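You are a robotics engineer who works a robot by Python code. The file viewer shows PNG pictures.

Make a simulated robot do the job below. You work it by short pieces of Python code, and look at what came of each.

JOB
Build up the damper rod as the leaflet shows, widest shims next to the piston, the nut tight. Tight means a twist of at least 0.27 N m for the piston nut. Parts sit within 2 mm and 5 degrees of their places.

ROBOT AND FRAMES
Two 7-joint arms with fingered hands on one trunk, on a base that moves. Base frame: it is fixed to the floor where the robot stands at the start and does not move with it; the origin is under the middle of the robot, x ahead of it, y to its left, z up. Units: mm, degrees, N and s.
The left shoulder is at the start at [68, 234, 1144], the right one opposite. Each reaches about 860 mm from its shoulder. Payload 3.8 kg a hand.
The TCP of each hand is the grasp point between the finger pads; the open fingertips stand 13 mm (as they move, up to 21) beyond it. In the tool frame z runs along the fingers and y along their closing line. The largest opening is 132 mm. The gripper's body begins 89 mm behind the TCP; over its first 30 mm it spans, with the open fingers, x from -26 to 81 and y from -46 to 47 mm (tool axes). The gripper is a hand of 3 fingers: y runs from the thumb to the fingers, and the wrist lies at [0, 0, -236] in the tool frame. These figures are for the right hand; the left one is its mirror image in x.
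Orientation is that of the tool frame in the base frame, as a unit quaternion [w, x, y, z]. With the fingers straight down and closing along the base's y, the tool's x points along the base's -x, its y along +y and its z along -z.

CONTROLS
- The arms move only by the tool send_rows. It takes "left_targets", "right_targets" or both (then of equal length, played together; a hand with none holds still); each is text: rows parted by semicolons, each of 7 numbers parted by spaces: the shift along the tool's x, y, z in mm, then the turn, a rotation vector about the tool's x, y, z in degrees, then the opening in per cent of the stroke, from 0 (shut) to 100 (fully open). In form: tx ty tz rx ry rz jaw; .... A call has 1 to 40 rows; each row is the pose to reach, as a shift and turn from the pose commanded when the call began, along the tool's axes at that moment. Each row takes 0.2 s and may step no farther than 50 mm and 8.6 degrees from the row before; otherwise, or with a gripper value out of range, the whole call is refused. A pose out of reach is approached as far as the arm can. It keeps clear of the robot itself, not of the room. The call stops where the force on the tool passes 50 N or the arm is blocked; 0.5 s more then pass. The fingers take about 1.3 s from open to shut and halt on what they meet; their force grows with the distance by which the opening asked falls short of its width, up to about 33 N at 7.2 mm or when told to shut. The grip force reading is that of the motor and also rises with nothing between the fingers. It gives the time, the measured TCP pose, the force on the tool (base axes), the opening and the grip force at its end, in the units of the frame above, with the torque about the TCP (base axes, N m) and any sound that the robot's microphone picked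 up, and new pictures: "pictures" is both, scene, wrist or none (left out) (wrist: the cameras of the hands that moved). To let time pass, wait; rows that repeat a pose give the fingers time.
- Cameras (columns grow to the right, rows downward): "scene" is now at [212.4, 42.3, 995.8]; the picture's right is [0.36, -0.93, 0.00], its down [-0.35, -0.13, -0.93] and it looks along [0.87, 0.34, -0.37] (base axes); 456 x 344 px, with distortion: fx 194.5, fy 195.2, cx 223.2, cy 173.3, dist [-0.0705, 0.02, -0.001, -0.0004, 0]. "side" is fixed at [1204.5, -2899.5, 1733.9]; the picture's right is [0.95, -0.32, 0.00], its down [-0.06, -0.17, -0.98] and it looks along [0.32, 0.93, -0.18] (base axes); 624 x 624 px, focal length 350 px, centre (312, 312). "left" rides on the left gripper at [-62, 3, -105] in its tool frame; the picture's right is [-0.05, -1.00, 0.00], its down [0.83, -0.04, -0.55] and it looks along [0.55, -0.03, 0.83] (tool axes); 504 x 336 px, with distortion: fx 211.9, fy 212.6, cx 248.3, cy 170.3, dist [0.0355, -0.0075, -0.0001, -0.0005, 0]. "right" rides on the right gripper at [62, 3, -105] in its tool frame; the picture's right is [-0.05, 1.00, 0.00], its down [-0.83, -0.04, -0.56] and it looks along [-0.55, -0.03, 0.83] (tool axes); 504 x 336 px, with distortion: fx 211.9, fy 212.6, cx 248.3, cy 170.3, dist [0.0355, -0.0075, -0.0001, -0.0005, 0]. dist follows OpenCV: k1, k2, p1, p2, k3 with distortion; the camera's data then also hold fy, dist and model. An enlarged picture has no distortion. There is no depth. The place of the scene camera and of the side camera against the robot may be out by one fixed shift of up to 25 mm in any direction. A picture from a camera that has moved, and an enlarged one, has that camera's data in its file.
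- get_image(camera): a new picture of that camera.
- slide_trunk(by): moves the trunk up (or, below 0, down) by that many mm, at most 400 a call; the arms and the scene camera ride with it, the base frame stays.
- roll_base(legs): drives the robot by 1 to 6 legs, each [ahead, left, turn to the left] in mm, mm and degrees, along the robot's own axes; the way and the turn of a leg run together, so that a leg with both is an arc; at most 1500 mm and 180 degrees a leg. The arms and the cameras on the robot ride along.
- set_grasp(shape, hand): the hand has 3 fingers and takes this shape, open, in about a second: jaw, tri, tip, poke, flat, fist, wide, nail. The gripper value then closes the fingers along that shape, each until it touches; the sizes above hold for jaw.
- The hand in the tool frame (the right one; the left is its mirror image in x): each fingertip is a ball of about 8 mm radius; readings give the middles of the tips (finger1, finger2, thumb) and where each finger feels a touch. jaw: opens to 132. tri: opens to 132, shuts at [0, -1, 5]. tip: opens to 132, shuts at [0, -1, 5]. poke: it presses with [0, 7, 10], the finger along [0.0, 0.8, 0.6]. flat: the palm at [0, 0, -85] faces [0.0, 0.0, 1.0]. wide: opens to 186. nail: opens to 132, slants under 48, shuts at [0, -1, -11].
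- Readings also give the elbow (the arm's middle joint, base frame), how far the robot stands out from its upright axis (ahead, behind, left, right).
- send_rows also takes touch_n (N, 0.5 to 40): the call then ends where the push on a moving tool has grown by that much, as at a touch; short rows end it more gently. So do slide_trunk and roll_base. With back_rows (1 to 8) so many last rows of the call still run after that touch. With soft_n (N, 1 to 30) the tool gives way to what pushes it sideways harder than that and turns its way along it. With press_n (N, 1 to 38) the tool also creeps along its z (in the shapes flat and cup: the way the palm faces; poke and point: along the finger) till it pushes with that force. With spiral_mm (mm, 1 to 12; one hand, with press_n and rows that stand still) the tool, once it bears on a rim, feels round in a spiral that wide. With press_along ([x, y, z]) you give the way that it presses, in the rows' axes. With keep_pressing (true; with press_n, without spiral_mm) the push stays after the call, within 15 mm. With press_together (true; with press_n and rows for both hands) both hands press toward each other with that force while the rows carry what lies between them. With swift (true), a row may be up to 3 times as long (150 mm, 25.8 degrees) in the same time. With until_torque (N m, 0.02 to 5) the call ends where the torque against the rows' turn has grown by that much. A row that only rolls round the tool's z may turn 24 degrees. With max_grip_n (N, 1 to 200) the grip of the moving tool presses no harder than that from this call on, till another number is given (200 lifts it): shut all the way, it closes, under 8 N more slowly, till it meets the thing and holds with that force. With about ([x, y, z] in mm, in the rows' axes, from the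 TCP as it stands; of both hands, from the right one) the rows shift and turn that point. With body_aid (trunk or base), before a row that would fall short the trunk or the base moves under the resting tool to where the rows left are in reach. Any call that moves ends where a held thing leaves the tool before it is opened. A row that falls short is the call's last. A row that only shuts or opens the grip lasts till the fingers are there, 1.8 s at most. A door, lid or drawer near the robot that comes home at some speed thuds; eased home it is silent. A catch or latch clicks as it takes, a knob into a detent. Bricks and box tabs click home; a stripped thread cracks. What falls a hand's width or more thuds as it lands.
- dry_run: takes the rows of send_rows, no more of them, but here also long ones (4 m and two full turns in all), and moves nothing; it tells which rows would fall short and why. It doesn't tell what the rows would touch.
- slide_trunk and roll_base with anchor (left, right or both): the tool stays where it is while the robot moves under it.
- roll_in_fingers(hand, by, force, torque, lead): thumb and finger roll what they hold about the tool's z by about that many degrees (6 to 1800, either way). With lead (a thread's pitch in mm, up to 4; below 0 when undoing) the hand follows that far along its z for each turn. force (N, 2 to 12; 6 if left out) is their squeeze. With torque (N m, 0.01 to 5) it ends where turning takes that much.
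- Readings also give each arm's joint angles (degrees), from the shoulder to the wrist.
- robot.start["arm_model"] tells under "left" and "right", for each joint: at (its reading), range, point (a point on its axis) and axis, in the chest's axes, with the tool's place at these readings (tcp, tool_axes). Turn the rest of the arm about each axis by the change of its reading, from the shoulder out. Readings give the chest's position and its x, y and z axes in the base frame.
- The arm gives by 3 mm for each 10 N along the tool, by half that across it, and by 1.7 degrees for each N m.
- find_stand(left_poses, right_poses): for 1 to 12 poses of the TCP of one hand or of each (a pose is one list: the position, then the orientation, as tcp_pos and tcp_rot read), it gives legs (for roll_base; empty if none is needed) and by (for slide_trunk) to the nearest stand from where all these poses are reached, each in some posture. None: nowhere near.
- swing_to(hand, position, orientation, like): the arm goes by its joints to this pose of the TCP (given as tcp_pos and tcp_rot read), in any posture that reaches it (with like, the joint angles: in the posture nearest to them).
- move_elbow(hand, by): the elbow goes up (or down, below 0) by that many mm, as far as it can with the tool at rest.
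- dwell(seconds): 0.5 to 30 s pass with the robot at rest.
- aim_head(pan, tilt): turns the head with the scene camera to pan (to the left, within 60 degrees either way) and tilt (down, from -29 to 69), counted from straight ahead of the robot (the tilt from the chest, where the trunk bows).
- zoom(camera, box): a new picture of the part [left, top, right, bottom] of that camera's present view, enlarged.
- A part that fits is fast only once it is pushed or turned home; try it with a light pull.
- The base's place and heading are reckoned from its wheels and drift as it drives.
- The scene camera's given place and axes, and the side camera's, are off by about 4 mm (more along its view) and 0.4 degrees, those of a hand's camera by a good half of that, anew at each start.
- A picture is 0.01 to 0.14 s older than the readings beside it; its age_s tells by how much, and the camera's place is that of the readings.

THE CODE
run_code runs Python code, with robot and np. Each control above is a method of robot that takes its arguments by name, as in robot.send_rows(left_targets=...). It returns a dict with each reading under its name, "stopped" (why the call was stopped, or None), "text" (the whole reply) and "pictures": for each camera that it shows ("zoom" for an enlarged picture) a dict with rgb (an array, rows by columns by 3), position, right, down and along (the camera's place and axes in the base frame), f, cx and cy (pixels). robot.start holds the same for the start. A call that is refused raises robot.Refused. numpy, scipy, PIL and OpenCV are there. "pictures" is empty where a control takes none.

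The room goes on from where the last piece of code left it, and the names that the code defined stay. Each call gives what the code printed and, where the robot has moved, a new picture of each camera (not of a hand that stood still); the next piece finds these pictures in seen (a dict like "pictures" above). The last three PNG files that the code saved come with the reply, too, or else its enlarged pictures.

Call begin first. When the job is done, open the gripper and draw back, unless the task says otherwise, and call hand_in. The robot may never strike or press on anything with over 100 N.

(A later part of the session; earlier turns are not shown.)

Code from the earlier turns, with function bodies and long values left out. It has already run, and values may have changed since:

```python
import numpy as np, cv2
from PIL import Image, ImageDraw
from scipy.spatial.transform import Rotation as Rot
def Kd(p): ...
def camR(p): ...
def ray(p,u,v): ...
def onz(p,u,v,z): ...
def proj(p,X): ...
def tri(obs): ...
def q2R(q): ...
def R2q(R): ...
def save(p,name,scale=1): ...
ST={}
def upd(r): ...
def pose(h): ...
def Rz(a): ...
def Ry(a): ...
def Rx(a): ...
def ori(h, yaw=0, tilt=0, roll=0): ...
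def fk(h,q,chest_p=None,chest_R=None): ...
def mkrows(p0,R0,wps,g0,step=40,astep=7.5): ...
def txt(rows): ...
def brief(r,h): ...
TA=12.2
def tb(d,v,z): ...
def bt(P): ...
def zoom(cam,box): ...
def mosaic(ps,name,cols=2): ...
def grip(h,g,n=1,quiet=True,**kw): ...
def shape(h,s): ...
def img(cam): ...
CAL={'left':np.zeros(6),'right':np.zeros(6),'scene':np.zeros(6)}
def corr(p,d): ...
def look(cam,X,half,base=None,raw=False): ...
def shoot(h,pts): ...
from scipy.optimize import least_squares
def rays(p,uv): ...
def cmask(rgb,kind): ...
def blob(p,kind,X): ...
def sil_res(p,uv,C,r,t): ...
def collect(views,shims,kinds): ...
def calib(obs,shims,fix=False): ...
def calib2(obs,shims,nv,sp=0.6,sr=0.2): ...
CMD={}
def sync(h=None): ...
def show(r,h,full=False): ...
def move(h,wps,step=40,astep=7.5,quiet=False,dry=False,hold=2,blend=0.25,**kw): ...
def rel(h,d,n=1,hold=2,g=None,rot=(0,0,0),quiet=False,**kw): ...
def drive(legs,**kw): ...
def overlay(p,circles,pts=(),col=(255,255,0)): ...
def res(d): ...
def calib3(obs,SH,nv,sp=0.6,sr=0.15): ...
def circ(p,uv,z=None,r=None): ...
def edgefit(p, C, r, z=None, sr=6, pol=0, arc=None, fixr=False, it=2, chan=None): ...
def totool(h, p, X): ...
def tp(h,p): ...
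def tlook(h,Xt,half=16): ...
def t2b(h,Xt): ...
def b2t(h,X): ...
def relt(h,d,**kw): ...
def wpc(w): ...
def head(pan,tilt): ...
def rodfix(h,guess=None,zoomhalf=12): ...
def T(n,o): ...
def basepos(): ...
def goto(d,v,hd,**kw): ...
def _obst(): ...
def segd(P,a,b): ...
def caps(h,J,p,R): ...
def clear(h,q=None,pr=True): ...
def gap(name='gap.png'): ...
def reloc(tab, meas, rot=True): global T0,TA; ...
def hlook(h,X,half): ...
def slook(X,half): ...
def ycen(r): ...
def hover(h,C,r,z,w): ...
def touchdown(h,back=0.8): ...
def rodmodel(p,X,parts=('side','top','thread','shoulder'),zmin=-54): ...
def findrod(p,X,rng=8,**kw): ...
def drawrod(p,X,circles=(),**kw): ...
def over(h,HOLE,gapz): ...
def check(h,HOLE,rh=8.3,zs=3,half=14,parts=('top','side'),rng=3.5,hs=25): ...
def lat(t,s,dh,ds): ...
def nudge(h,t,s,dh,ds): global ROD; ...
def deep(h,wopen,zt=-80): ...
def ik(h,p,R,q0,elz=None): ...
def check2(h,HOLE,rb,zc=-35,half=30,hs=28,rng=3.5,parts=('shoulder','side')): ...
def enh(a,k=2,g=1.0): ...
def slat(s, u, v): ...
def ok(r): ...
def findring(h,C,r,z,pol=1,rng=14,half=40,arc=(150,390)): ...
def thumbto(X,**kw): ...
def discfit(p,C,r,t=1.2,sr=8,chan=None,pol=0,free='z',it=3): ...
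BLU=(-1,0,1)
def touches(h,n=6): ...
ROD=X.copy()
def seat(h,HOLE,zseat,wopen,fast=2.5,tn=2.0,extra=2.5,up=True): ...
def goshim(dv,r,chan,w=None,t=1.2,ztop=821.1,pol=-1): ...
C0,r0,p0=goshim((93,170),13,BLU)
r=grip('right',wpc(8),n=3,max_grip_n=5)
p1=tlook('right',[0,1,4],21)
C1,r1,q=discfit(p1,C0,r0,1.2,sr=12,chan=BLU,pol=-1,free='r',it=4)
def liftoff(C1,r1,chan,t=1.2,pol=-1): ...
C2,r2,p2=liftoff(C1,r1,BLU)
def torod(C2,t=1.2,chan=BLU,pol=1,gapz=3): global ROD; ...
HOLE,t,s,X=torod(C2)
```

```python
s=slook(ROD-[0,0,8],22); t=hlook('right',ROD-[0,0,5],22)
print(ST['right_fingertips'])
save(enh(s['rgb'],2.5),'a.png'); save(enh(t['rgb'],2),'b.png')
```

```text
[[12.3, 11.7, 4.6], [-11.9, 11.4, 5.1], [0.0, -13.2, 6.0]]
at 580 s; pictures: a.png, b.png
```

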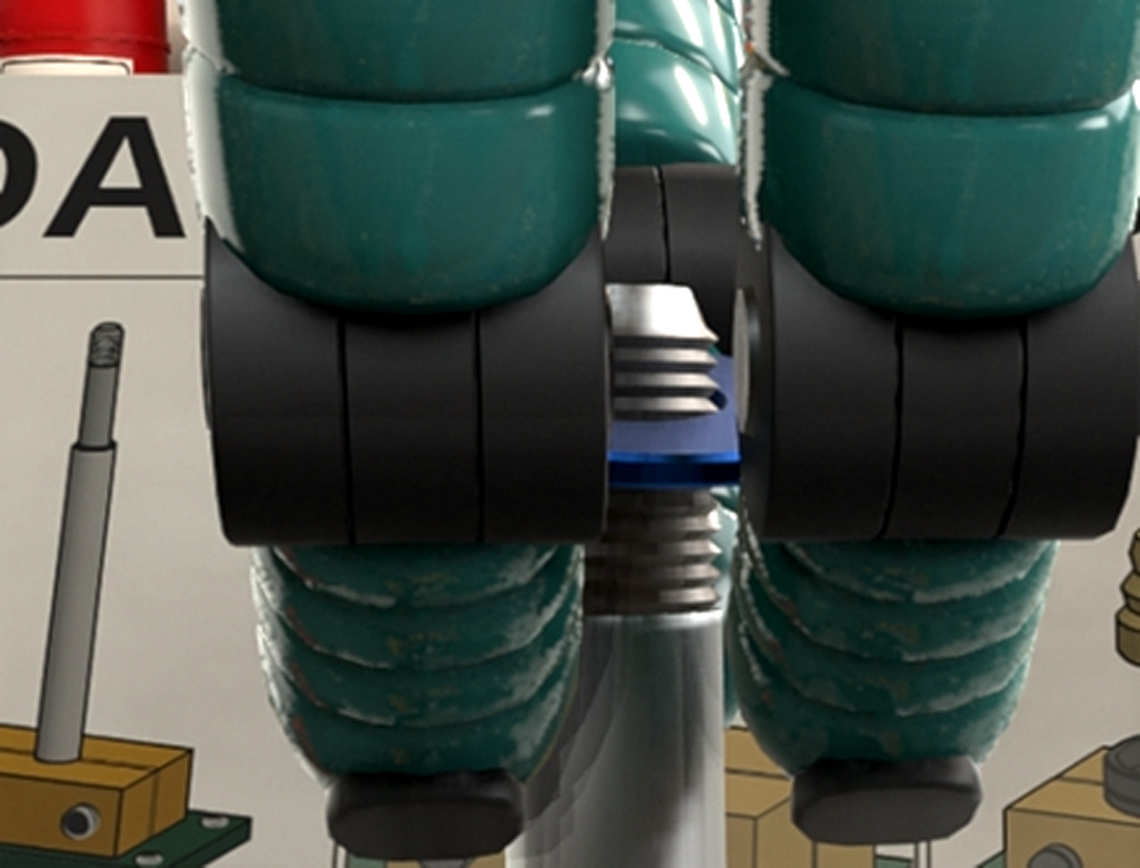

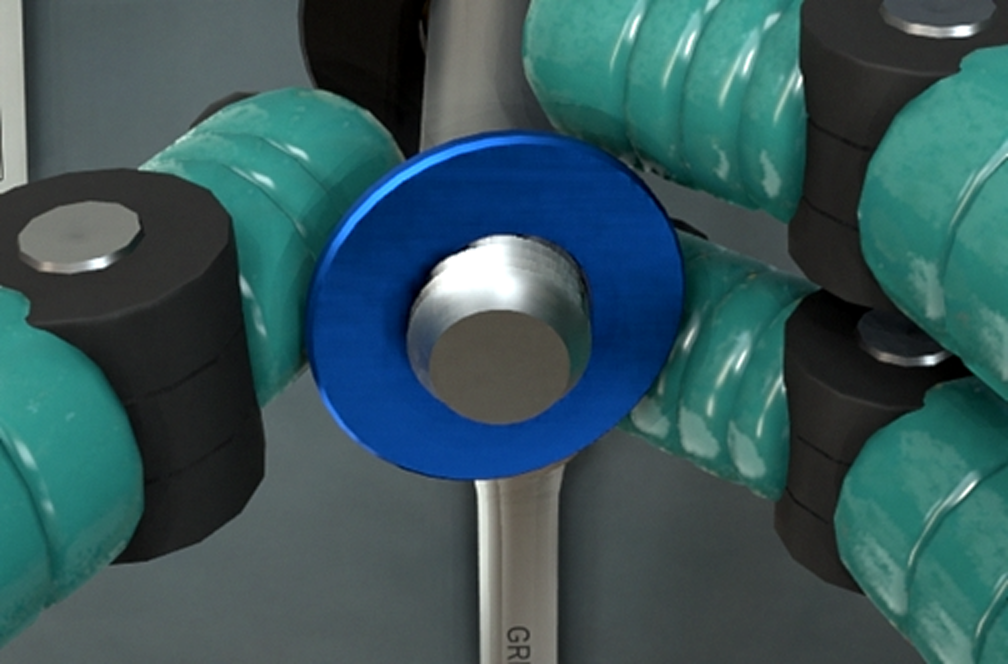

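```python
r=grip('right',wpc(13),n=2); show(r,'right')
r=rel('right',[0,0,993-CMD['right'][0][2]],n=10,touch_n=3)
s0=slook(ROD-[0,0,35],30)
r=grip('right',wpc(42),n=4); show(r,'right')
s1=slook(ROD-[0,0,35],30); t=hlook('right',ROD-[0,0,45],26)
mosaic([s0,s1,t],'a.png',3)
```

```text
stop=None p=[ 532.   282.7 1013.1] F=[-0.07, 0.01, -0.02] T=[0.0, -0.01, 0.02] w=11.5 gf=0.1
stop=None p=[531.9 282.4 993.1] F=[0.16, -0.04, -0.06] T=[0.03, -0.01, 0.0] w=11.6 gf=0.1
stop=None p=[531.9 282.5 993.3] F=[0.05, 0.0, 0.11] T=[-0.01, 0.0, 0.01] w=40.7 gf=0.1
at 585 s; pictures: scene, right, side, a.png
```

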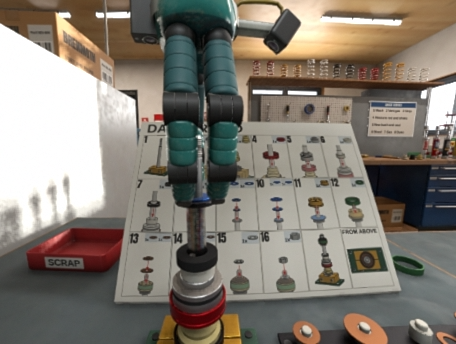

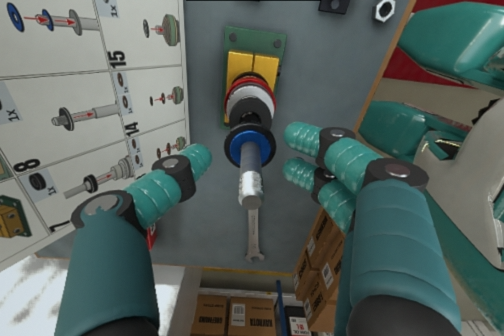

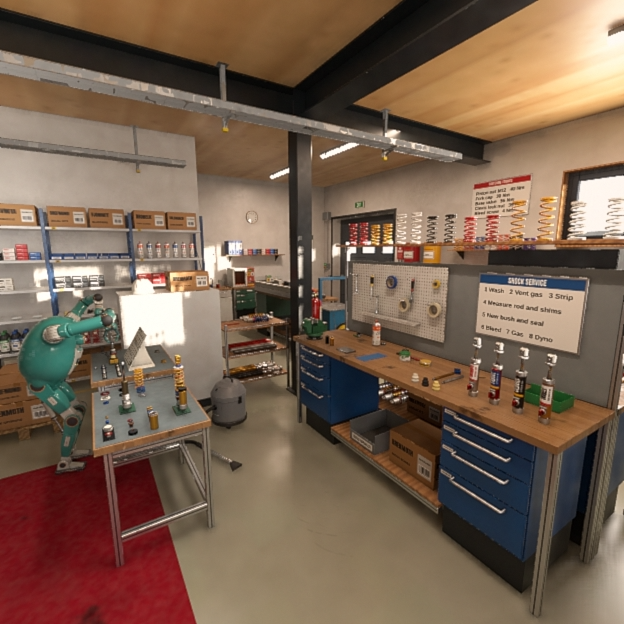

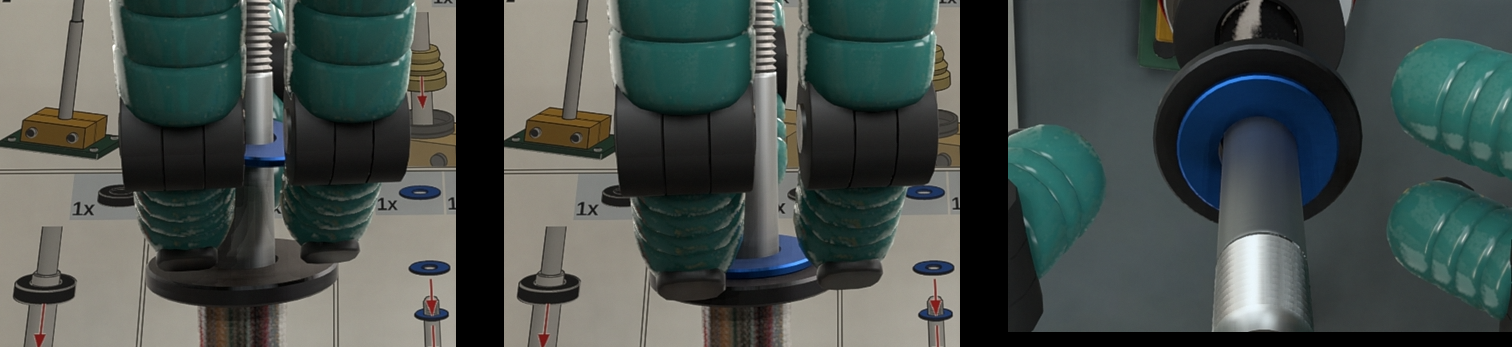

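```python
ok(rel('right',[0,0,1062-CMD['right'][0][2]],n=8,touch_n=4,quiet=True))
s2=slook([ROD[0],ROD[1],978],22); save(s2,'b.png',2)
def closeon(C0,r0,chan,t=1.2,pol=-1,f=5,wc=None):
    wc=wc if wc is not None else max(2*r0-16,4)
    r=grip('right',wpc(wc),n=3,max_grip_n=f); show(r,'right'); a=touches('right',8); print('contacts',a[:,2],'tips',np.array(ST['right_fingertips'])[:,2])
    p1=tlook('right',[0,1,4],r0+8); C1,r1,q=discfit(p1,C0,r0,t,sr=12,chan=chan,pol=pol,free='r',it=4); print('closed',C1,round(r1,2),q)
    return C1,r1,p1,a
C0,r0,p0=goshim((94.5,303),16,BLU); clear('right')
C1,r1,p1,a=closeon(C0,r0,BLU)
mosaic([overlay(p0,[(C0,r0)]),overlay(p1,[(C1,r1)])],'a.png')
```

```text
far [ 93.94 302.58 821.1 ] 16.13 0.96 -1.349999999999909
mid [ 94.04 303.04 821.1 ] 16.05 0.89 -0.7000000000000455
at [-0.03  1.82  4.  ] 16.09 0.82 z meas 824.2 want y 1.1
clear {'leaflet': (161, 'palm'), 'rod': (97, 'palm'), 'spring': (207, 'elbow')}
stop=None p=[479.7 157.7 824.3] F=[0.14, -0.15, 0.06] T=[-0.02, -0.01, 0.02] w=25.5 gf=5.3
   | right_touch: [[7.5, 15.5, 3.9], [-8.2, 14.8, 3.8], [0.9, -13.7, 4.4]]
contacts [4.74 3.96 4.01] tips [4.5 4.7 4.4]
closed [-0.87  0.87  4.  ] 16.15 0.47
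at 600 s; pictures: scene, right, side, b.png, a.png
```

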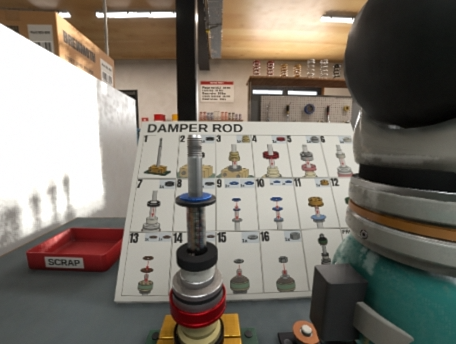

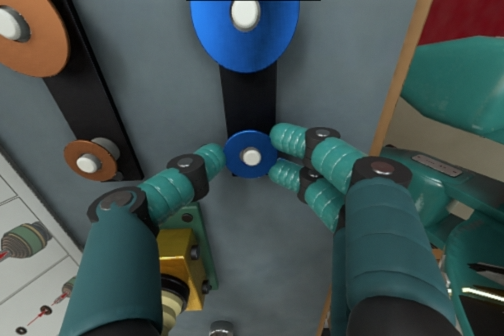

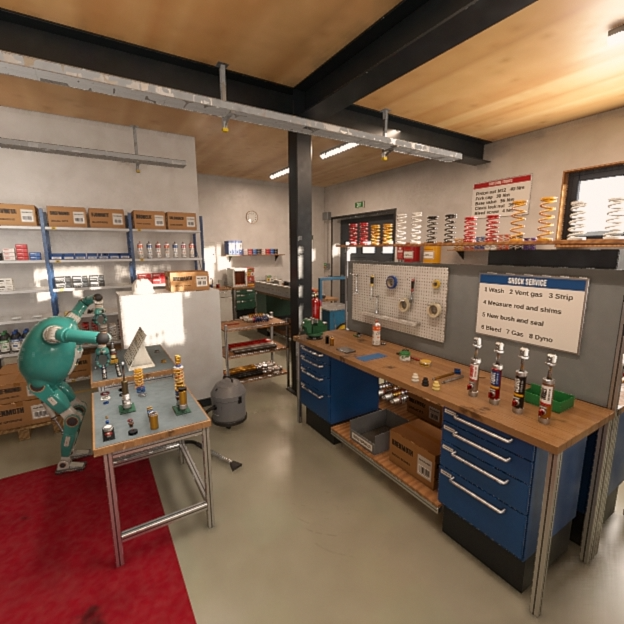

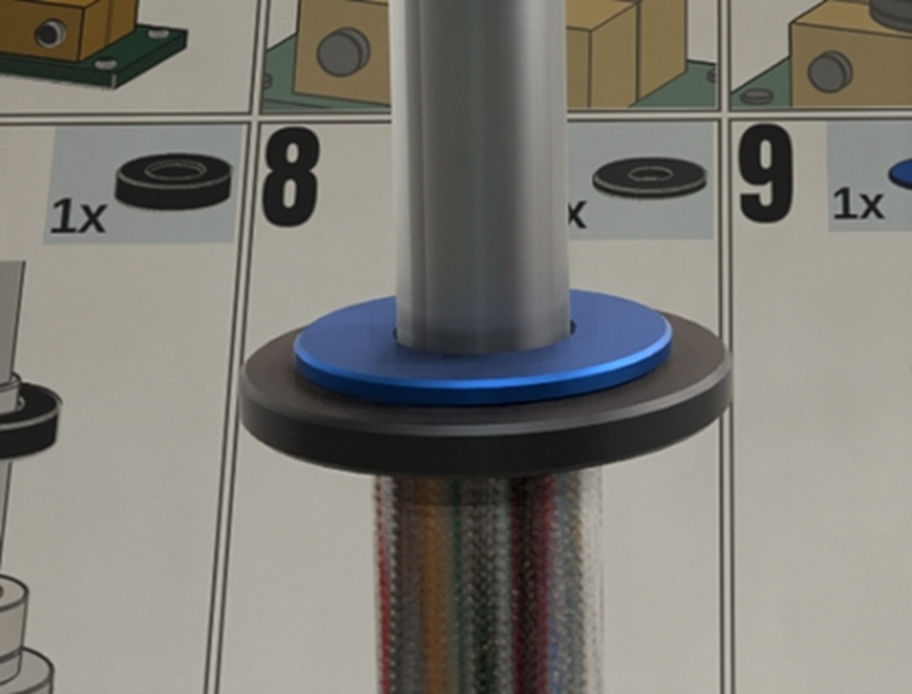

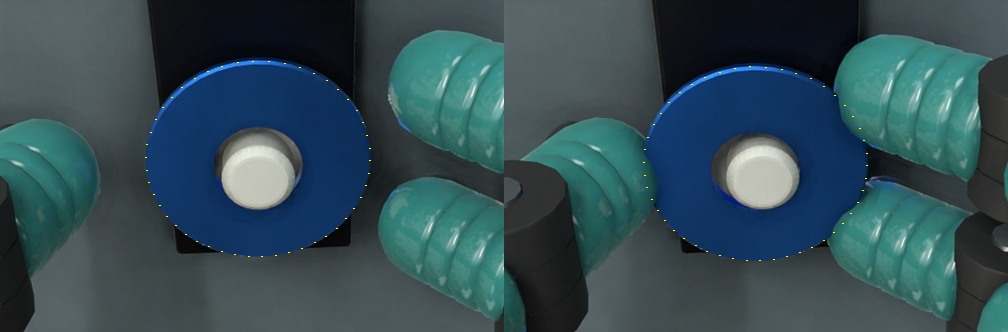

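```python
C2,r2,p2=liftoff(C1,r1,BLU,t=1.5)
HOLE,t,s,X=torod(C2,t=1.5,gapz=1.5)
```

```text
contact z [4.36 4.1  4.2 ] [4.2  4.   4.04] w 25.0
lifted [-0.98  0.88  4.  ] 16.02 0.51
rod [ 173.07  415.37 1028.  ] 0.61
hole [-1.46  0.69  4.  ] 6.5 1.0
rod-hole (tool) [0.49 0.11 1.5 ] 0.76
at 617 s; pictures: scene, right, side, a.png
```

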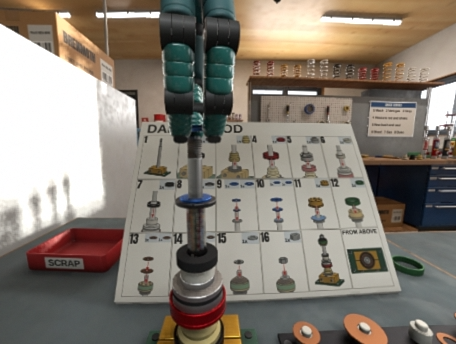

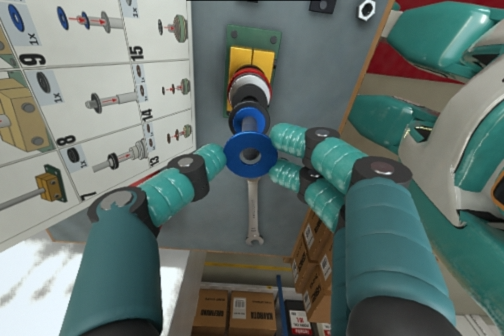

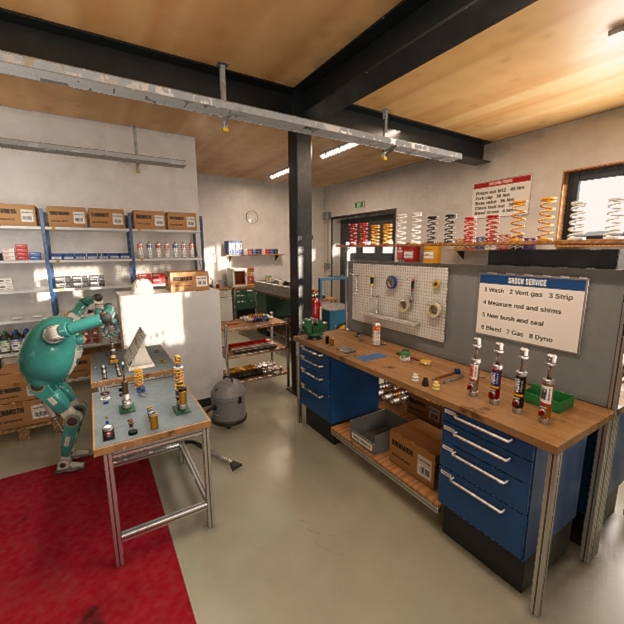

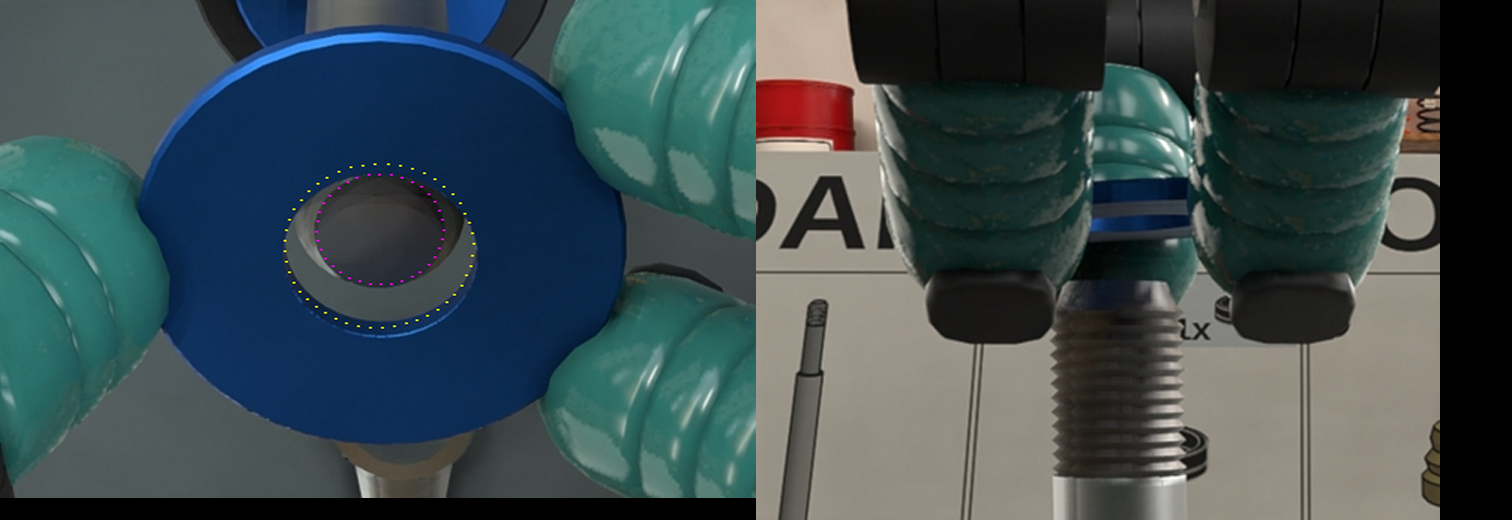

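```python
nudge('right',t,s,0.0,-1.2)
ok(rel('right',[0,0,-5.5],n=4,touch_n=2,hold=1))
t,s,X=check('right',HOLE,rh=6.35,parts=('top',),hs=22)
```

```text
stop=None p=[ 531.3  284.6 1028.3] F=[0.6, 1.1, -0.1] T=[0.01, -0.01, 0.01] w=19.3 gf=3.9
rod-hole (tool) [ 1.26  1.7  -4.  ] 0.43
at 619 s; pictures: scene, right, side, a.png
```

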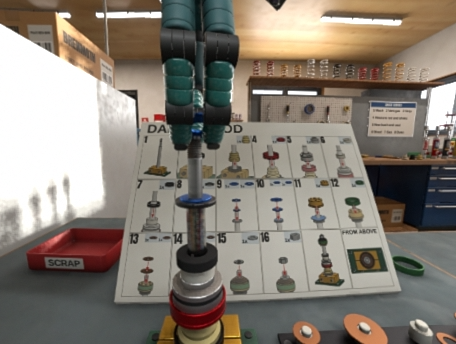

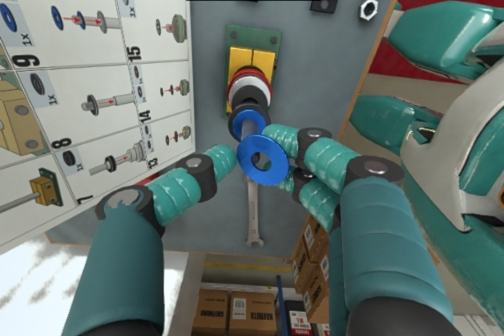

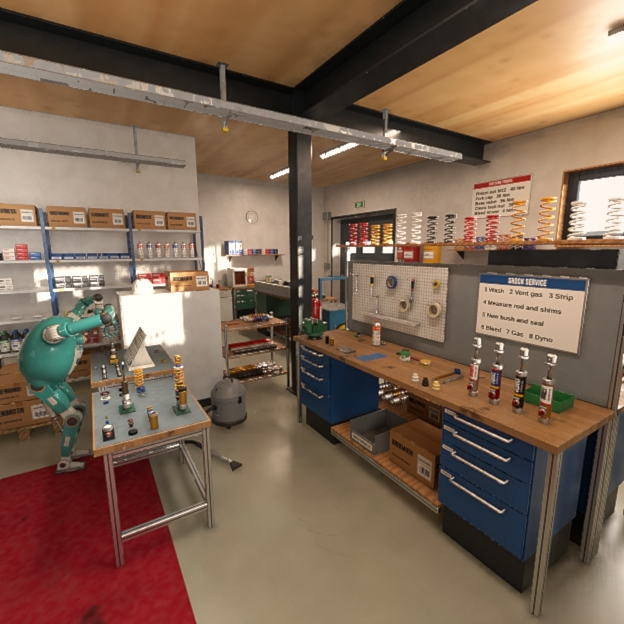

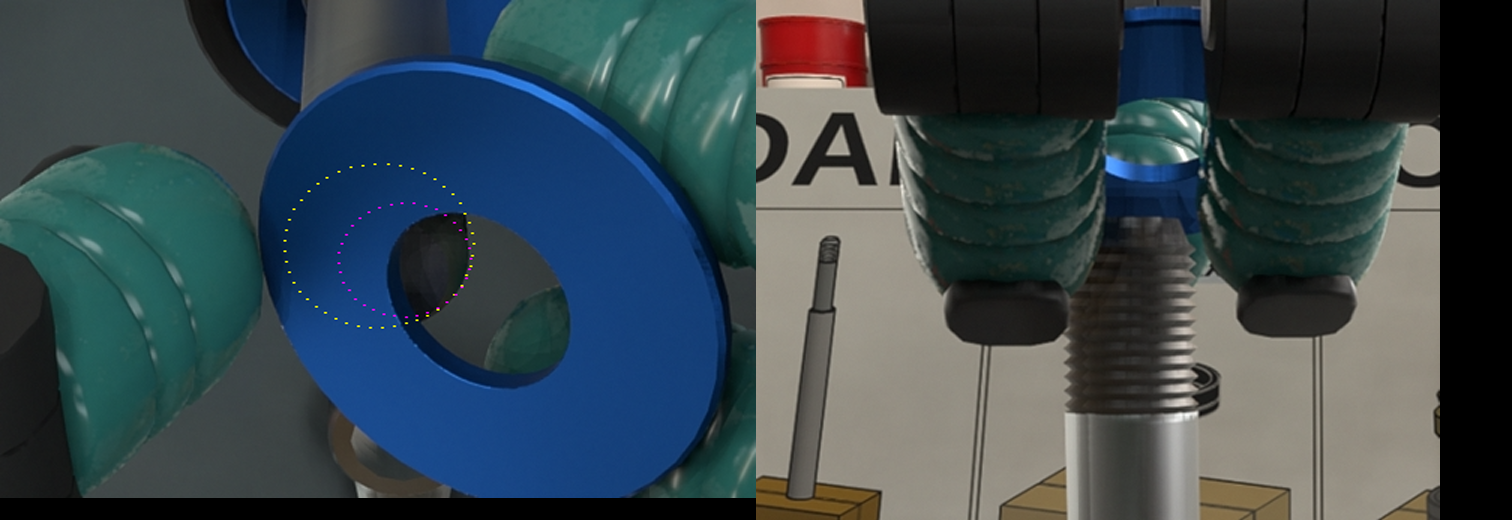

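```python
r=upd(robot.dwell(seconds=0.5)); show(r,'right'); print(ST['right_fingertips'])
s=slook(ROD+[0,0,5],26); t=tlook('right',[0,4,-2],26)
l=look('left',ROD+[0,0,5],40)
print(b2t('right',ROD))
save(enh(s['rgb'],2.5),'a.png'); save(enh(t['rgb'],2),'b.png'); save(l,'c.png',2)
```

```text
stop=None p=[ 531.4  284.6 1028.5] F=[0.31, -0.04, 0.53] T=[-0.01, -0.02, -0.01] w=17.9 gf=5.0
[[12.1, 16.2, 3.3], [-11.9, 13.6, 4.0], [-0.6, -14.3, 3.2]]
[-1.46  0.69  1.5 ]
at 619 s; pictures: scene, side, a.png, b.png, c.png
```

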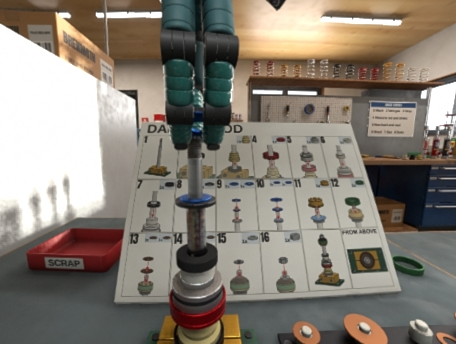

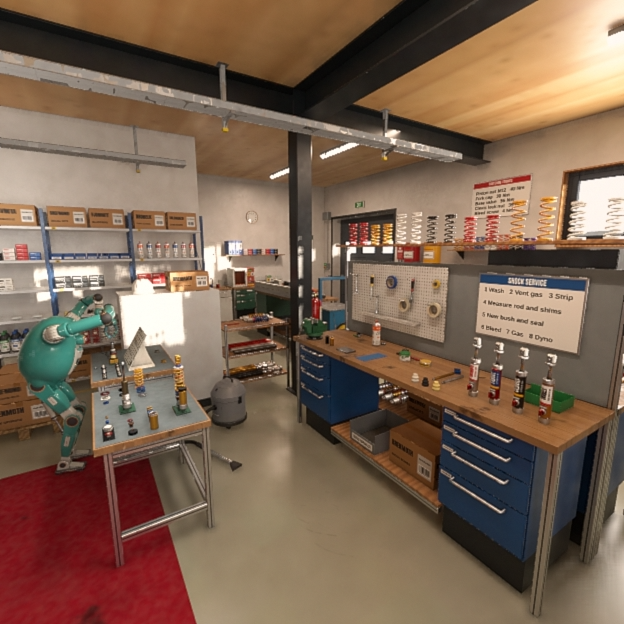

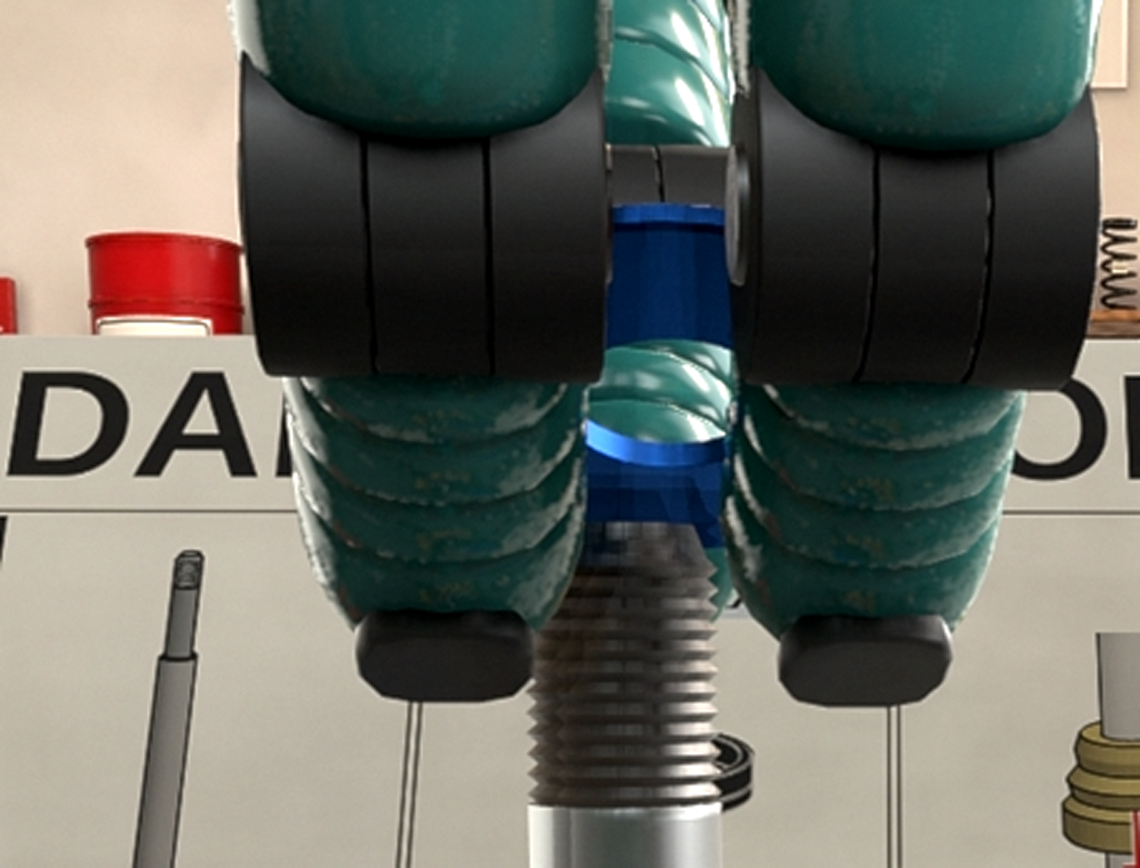

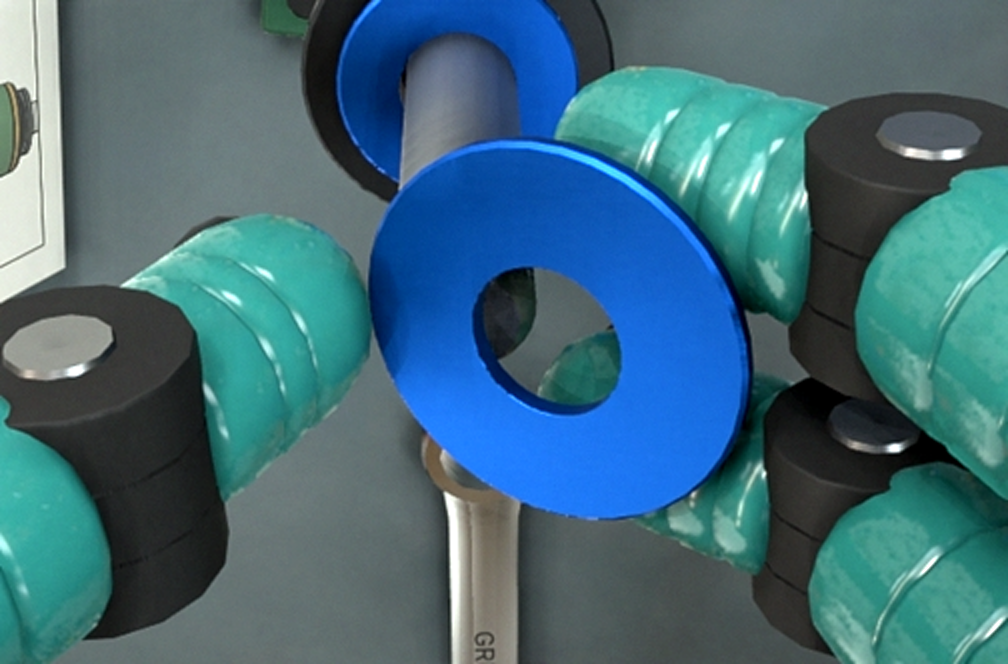

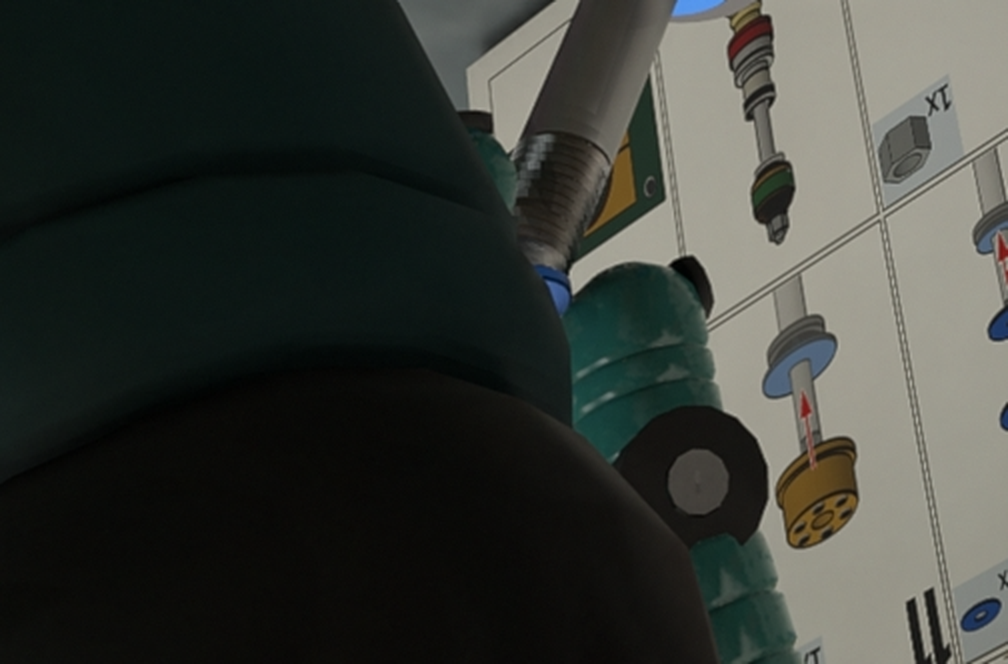

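```python
def posefit(t,r,x0,rh=6.35,th=1.5):
    m=cmask(t['rgb'],'blue').astype(np.uint8); m=cv2.morphologyEx(m,cv2.MORPH_CLOSE,np.ones((3,3),np.uint8))
    g=np.asarray(t['rgb']).astype(np.float32)@np.array(BLU,np.float32); g=cv2.GaussianBlur(g,(0,0),1.0)
    a=np.radians(np.arange(0,360,4.)); E=np.c_[np.cos(a),np.sin(a),0*a]; x=np.array(x0,float)
    def model(x):
        R=Rot.from_rotvec(np.radians([x[3],x[4],0])).as_matrix(); Er=E@R.T; n=R[:,2]; o=t['position']-x[:3]
        vis=(Er@o>r); P1=x[:3]+r*Er+np.outer(vis,n*th); vis2=(Er@o<rh); P2=x[:3]+rh*Er+np.outer(vis2,n*th)
        return np.r_[P1,P2],np.r_[Er,-Er]
    for sr in (22,12,6,3):
        P,N=model(x); uv=proj(t,P); n=proj(t,P+.1*N)-uv; n/=np.linalg.norm(n,axis=1)[:,None]
        s=np.arange(-sr,sr+.01,.5); XY=uv[:,None,:]+s[None,:,None]*n[:,None,:]
        d=-np.gradient(cv2.remap(g,XY[...,0].astype(np.float32),XY[...,1].astype(np.float32),cv2.INTER_LINEAR),axis=1); pts=uv+s[d.argmax(1)][:,None]*n
        q=least_squares(lambda y:((proj(t,model(y)[0])-pts)*n).sum(1),x,loss='cauchy',f_scale=max(0.7,sr/5)); x=q.x
    im=Image.fromarray(np.asarray(t['rgb'])); dd=ImageDraw.Draw(im)
    for u,v in proj(t,model(x)[0]): dd.point((u,v),fill=(255,255,0))
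    return x,round(float(np.mean(np.abs(q.fun)<1)),2),np.array(im)
c0=onz(t,278,167,-7); xs,q,im=posefit(t,16,[c0[0],c0[1],-7,-33,0]); print(xs,q)
# rod in the tool frame from the discs already seated on it
Cw,rw,qw=discfit(tlook('right',b2t('right',ROD-[0,0,51]),22),b2t('right',ROD-[0,0,51]),12.95,1.5,sr=14,chan=BLU,pol=-1,free='z',it=4); print('seated shim',Cw,qw)
print(slat(s,625/2.5,522/2.5),slat(s,660/2.5,392/2.5),slat(s,680/2.5,548/2.5))
save(im,'a.png',2)
```

```text
[ -0.13   7.03  -3.6  -29.67  -1.58] 0.73
seated shim [-2.    0.35 51.58] 0.62
(2.84, 1028.1) (5.14, 1036.0) (6.2, 1026.5)
at 619 s; pictures: a.png
```

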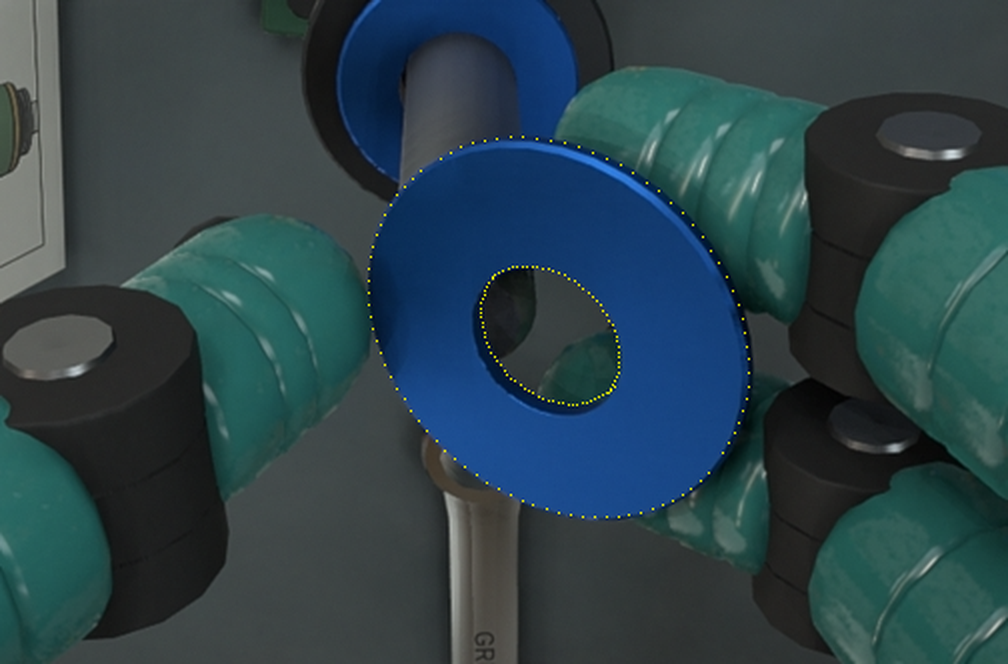

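```python
ims=[]
for k in range(3):
    r=relt('right',[-0.6,-2.2,1.1],n=3,hold=1)
    t=tlook('right',[0,4,-2],26); xs,q,im=posefit(t,16,xs); print(k,xs,q); ims.append(im)
    if q<0.4 or abs(xs[3])>42 or r['stopped']: break
s=slook(ROD+[0,0,5],26)
mosaic(ims+[s],'a.png',2)
```

```text
stop=None p=[ 532.6  286.6 1028.3] F=[-0.2, -0.5, -0.2] T=[0.0, -0.02, 0.01] w=16.1 gf=0.7
0 [  0.97   6.1   -2.96 -30.38   1.21] 0.69
stop=None p=[ 534.8  287.6 1027.7] F=[0.1, -1.3, -0.1] T=[0.01, 0.01, -0.01] w=15.4 gf=0.9
1 [  1.85   4.4   -1.11 -33.38  -4.81] 0.69
stop=Y:stopped in row 4 (right hand): the held thing left the tool; the commanded pose is now the measured one p=[ 536.6  287.3 1025.9] F=[-0.1, -0.1, -0.6] T=[0.01, 0.01, 0.01] w=15.6 gf=0.1
   | heard: thud
2 [ -3.57   6.65   4.61 -16.97  10.5 ] 0.29
at 623 s; pictures: scene, right, side, a.png
```

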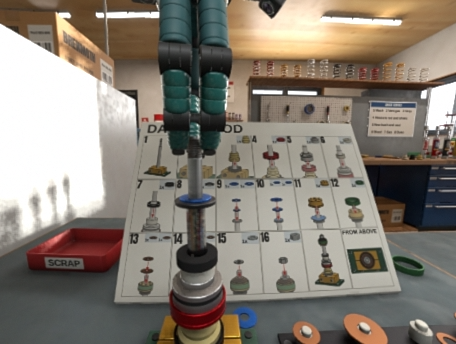

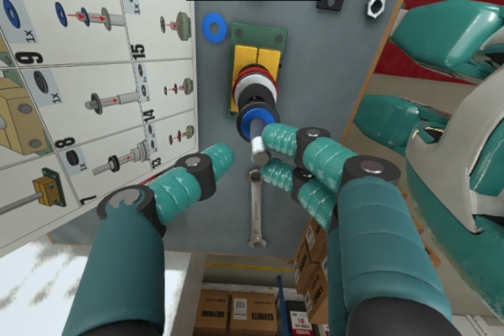

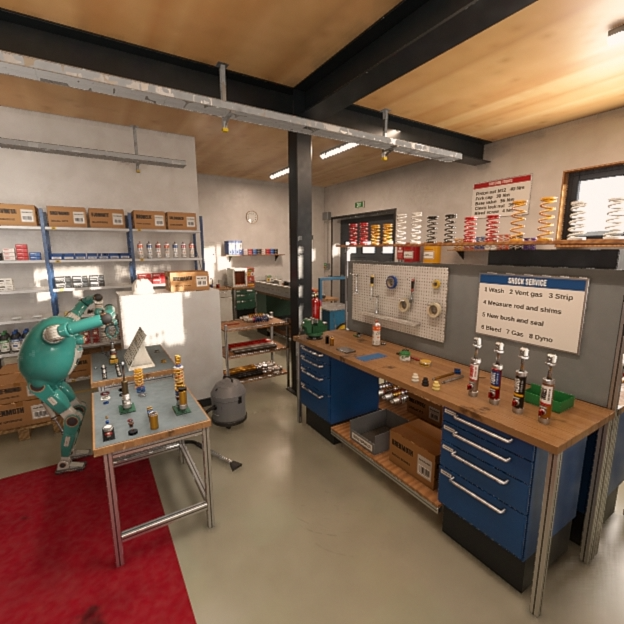

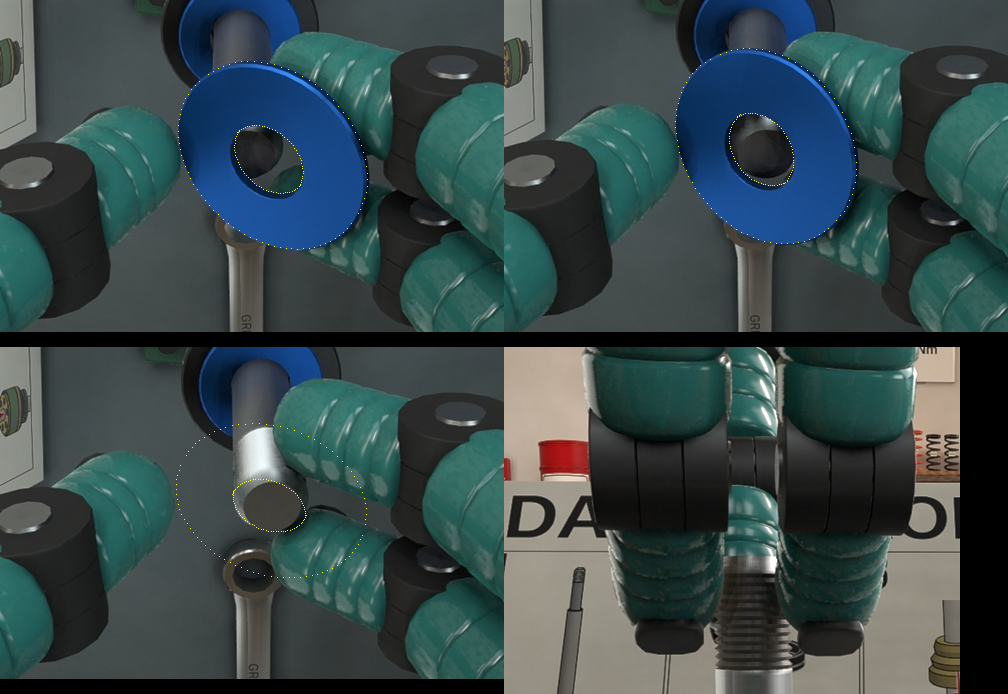

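```python
grip('right',wpc(40),n=2)
ok(rel('right',[0,0,35],n=3,quiet=True))
pr=corr(seen['right'],CAL['right']); B32=onz(pr,214.5,27,801.5); print(bt(B32))
ok(move('right',[(tb(190,330,1060),ori('right',TA+45),None),(tb(215,320,930),ori('right',TA+0),None)],step=25,quiet=True))
shape('right','nail'); grip('right',wpc(42))
ok(move('right',[(tb(226,345,880),None,None)],step=15)); clear('right')
p=hlook('right',B32,24); C,r1,q=discfit(p,B32,16,1.5,sr=30,chan=BLU,pol=-1,free='r',it=5); print(bt(C),r1,q); B32=C.copy()
p1=hlook('right',B32,60); save(p1,'a.png',2)
```

```text
[230.28 361.97 801.5 ]
stop=None p=[598.8 227.2 880.8] F=[0.42, 0.08, -0.62] T=[0.0, 0.02, 0.02] w=42.0 gf=0.1 q=[111.1, 39.0, -86.1, 103.2, 93.9, -78.2, -12.6] el=[ 134.57   66.49 1176.2 ]
clear {'leaflet': (89, 'palm'), 'rod': (39, 'cam'), 'spring': (271, 'elbow')}
[229.85 362.91 801.5 ] 15.860866030908461 0.93
at 633 s; pictures: scene, right, side, a.png
```

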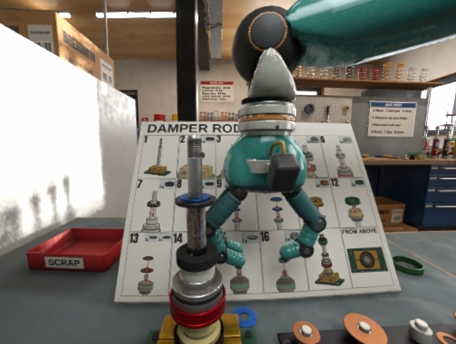

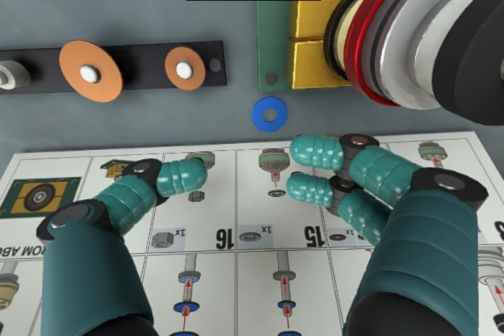

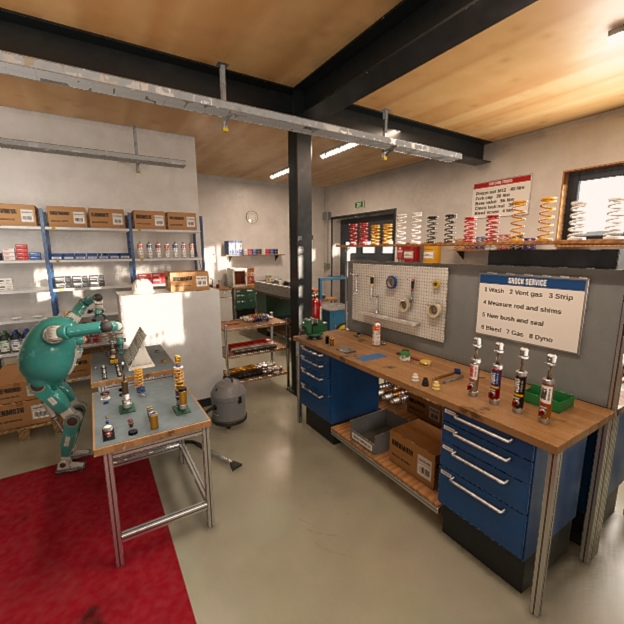

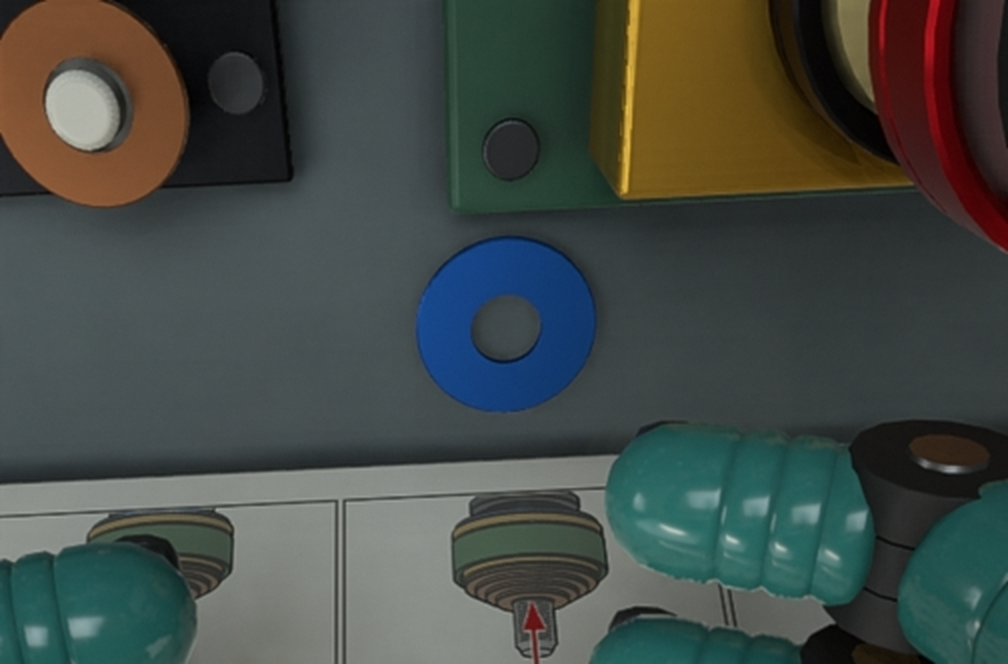

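```python
print('plate',bt(onz(p1,228,106,806)),bt(onz(p1,400,98.5,806)),'leaf',bt(onz(p1,50,239,803)),bt(onz(p1,300,227.5,803)))
hover('right',B32+Rz(TA)@[0.5,0,0],16,850,41); clear('right')
ok(rel('right',[0,0,-32],n=8,touch_n=2.5)); clear('right')
p=hlook('right',B32,24); C,r1,q=discfit(p,B32,16,1.5,sr=14,chan=BLU,pol=-1,free='r',it=5); print(bt(C),r1,q,b2t('right',C))
head(0,30); s=slook(t2b('right',[40,20,-60]),90)
p1=hlook('right',B32+[0,0,5],55); save(p1,'a.png',2); save(s,'b.png',2)
```

```text
plate [208.13 354.3  806.  ] [208.43 410.08 806.  ] leaf [255.23 284.87 803.  ] [254.8  380.87 803.  ]
clear {'leaflet': (71, 'palm'), 'rod': (20, 'cam'), 'spring': (262, 'elbow')}
stop=None p=[597.5 246.2 817.6] F=[-0.37, 0.22, -0.11] T=[-0.01, -0.01, 0.0] w=41.7 gf=0.1
clear {'leaflet': (56, 'palm'), 'rod': (20, 'cam'), 'spring': (248, 'elbow')}
[231.53 361.56 801.5 ] 15.942232780094889 0.77 [-1.15 -0.21 16.5 ]
at 637 s; pictures: scene, right, side, a.png, b.png
```

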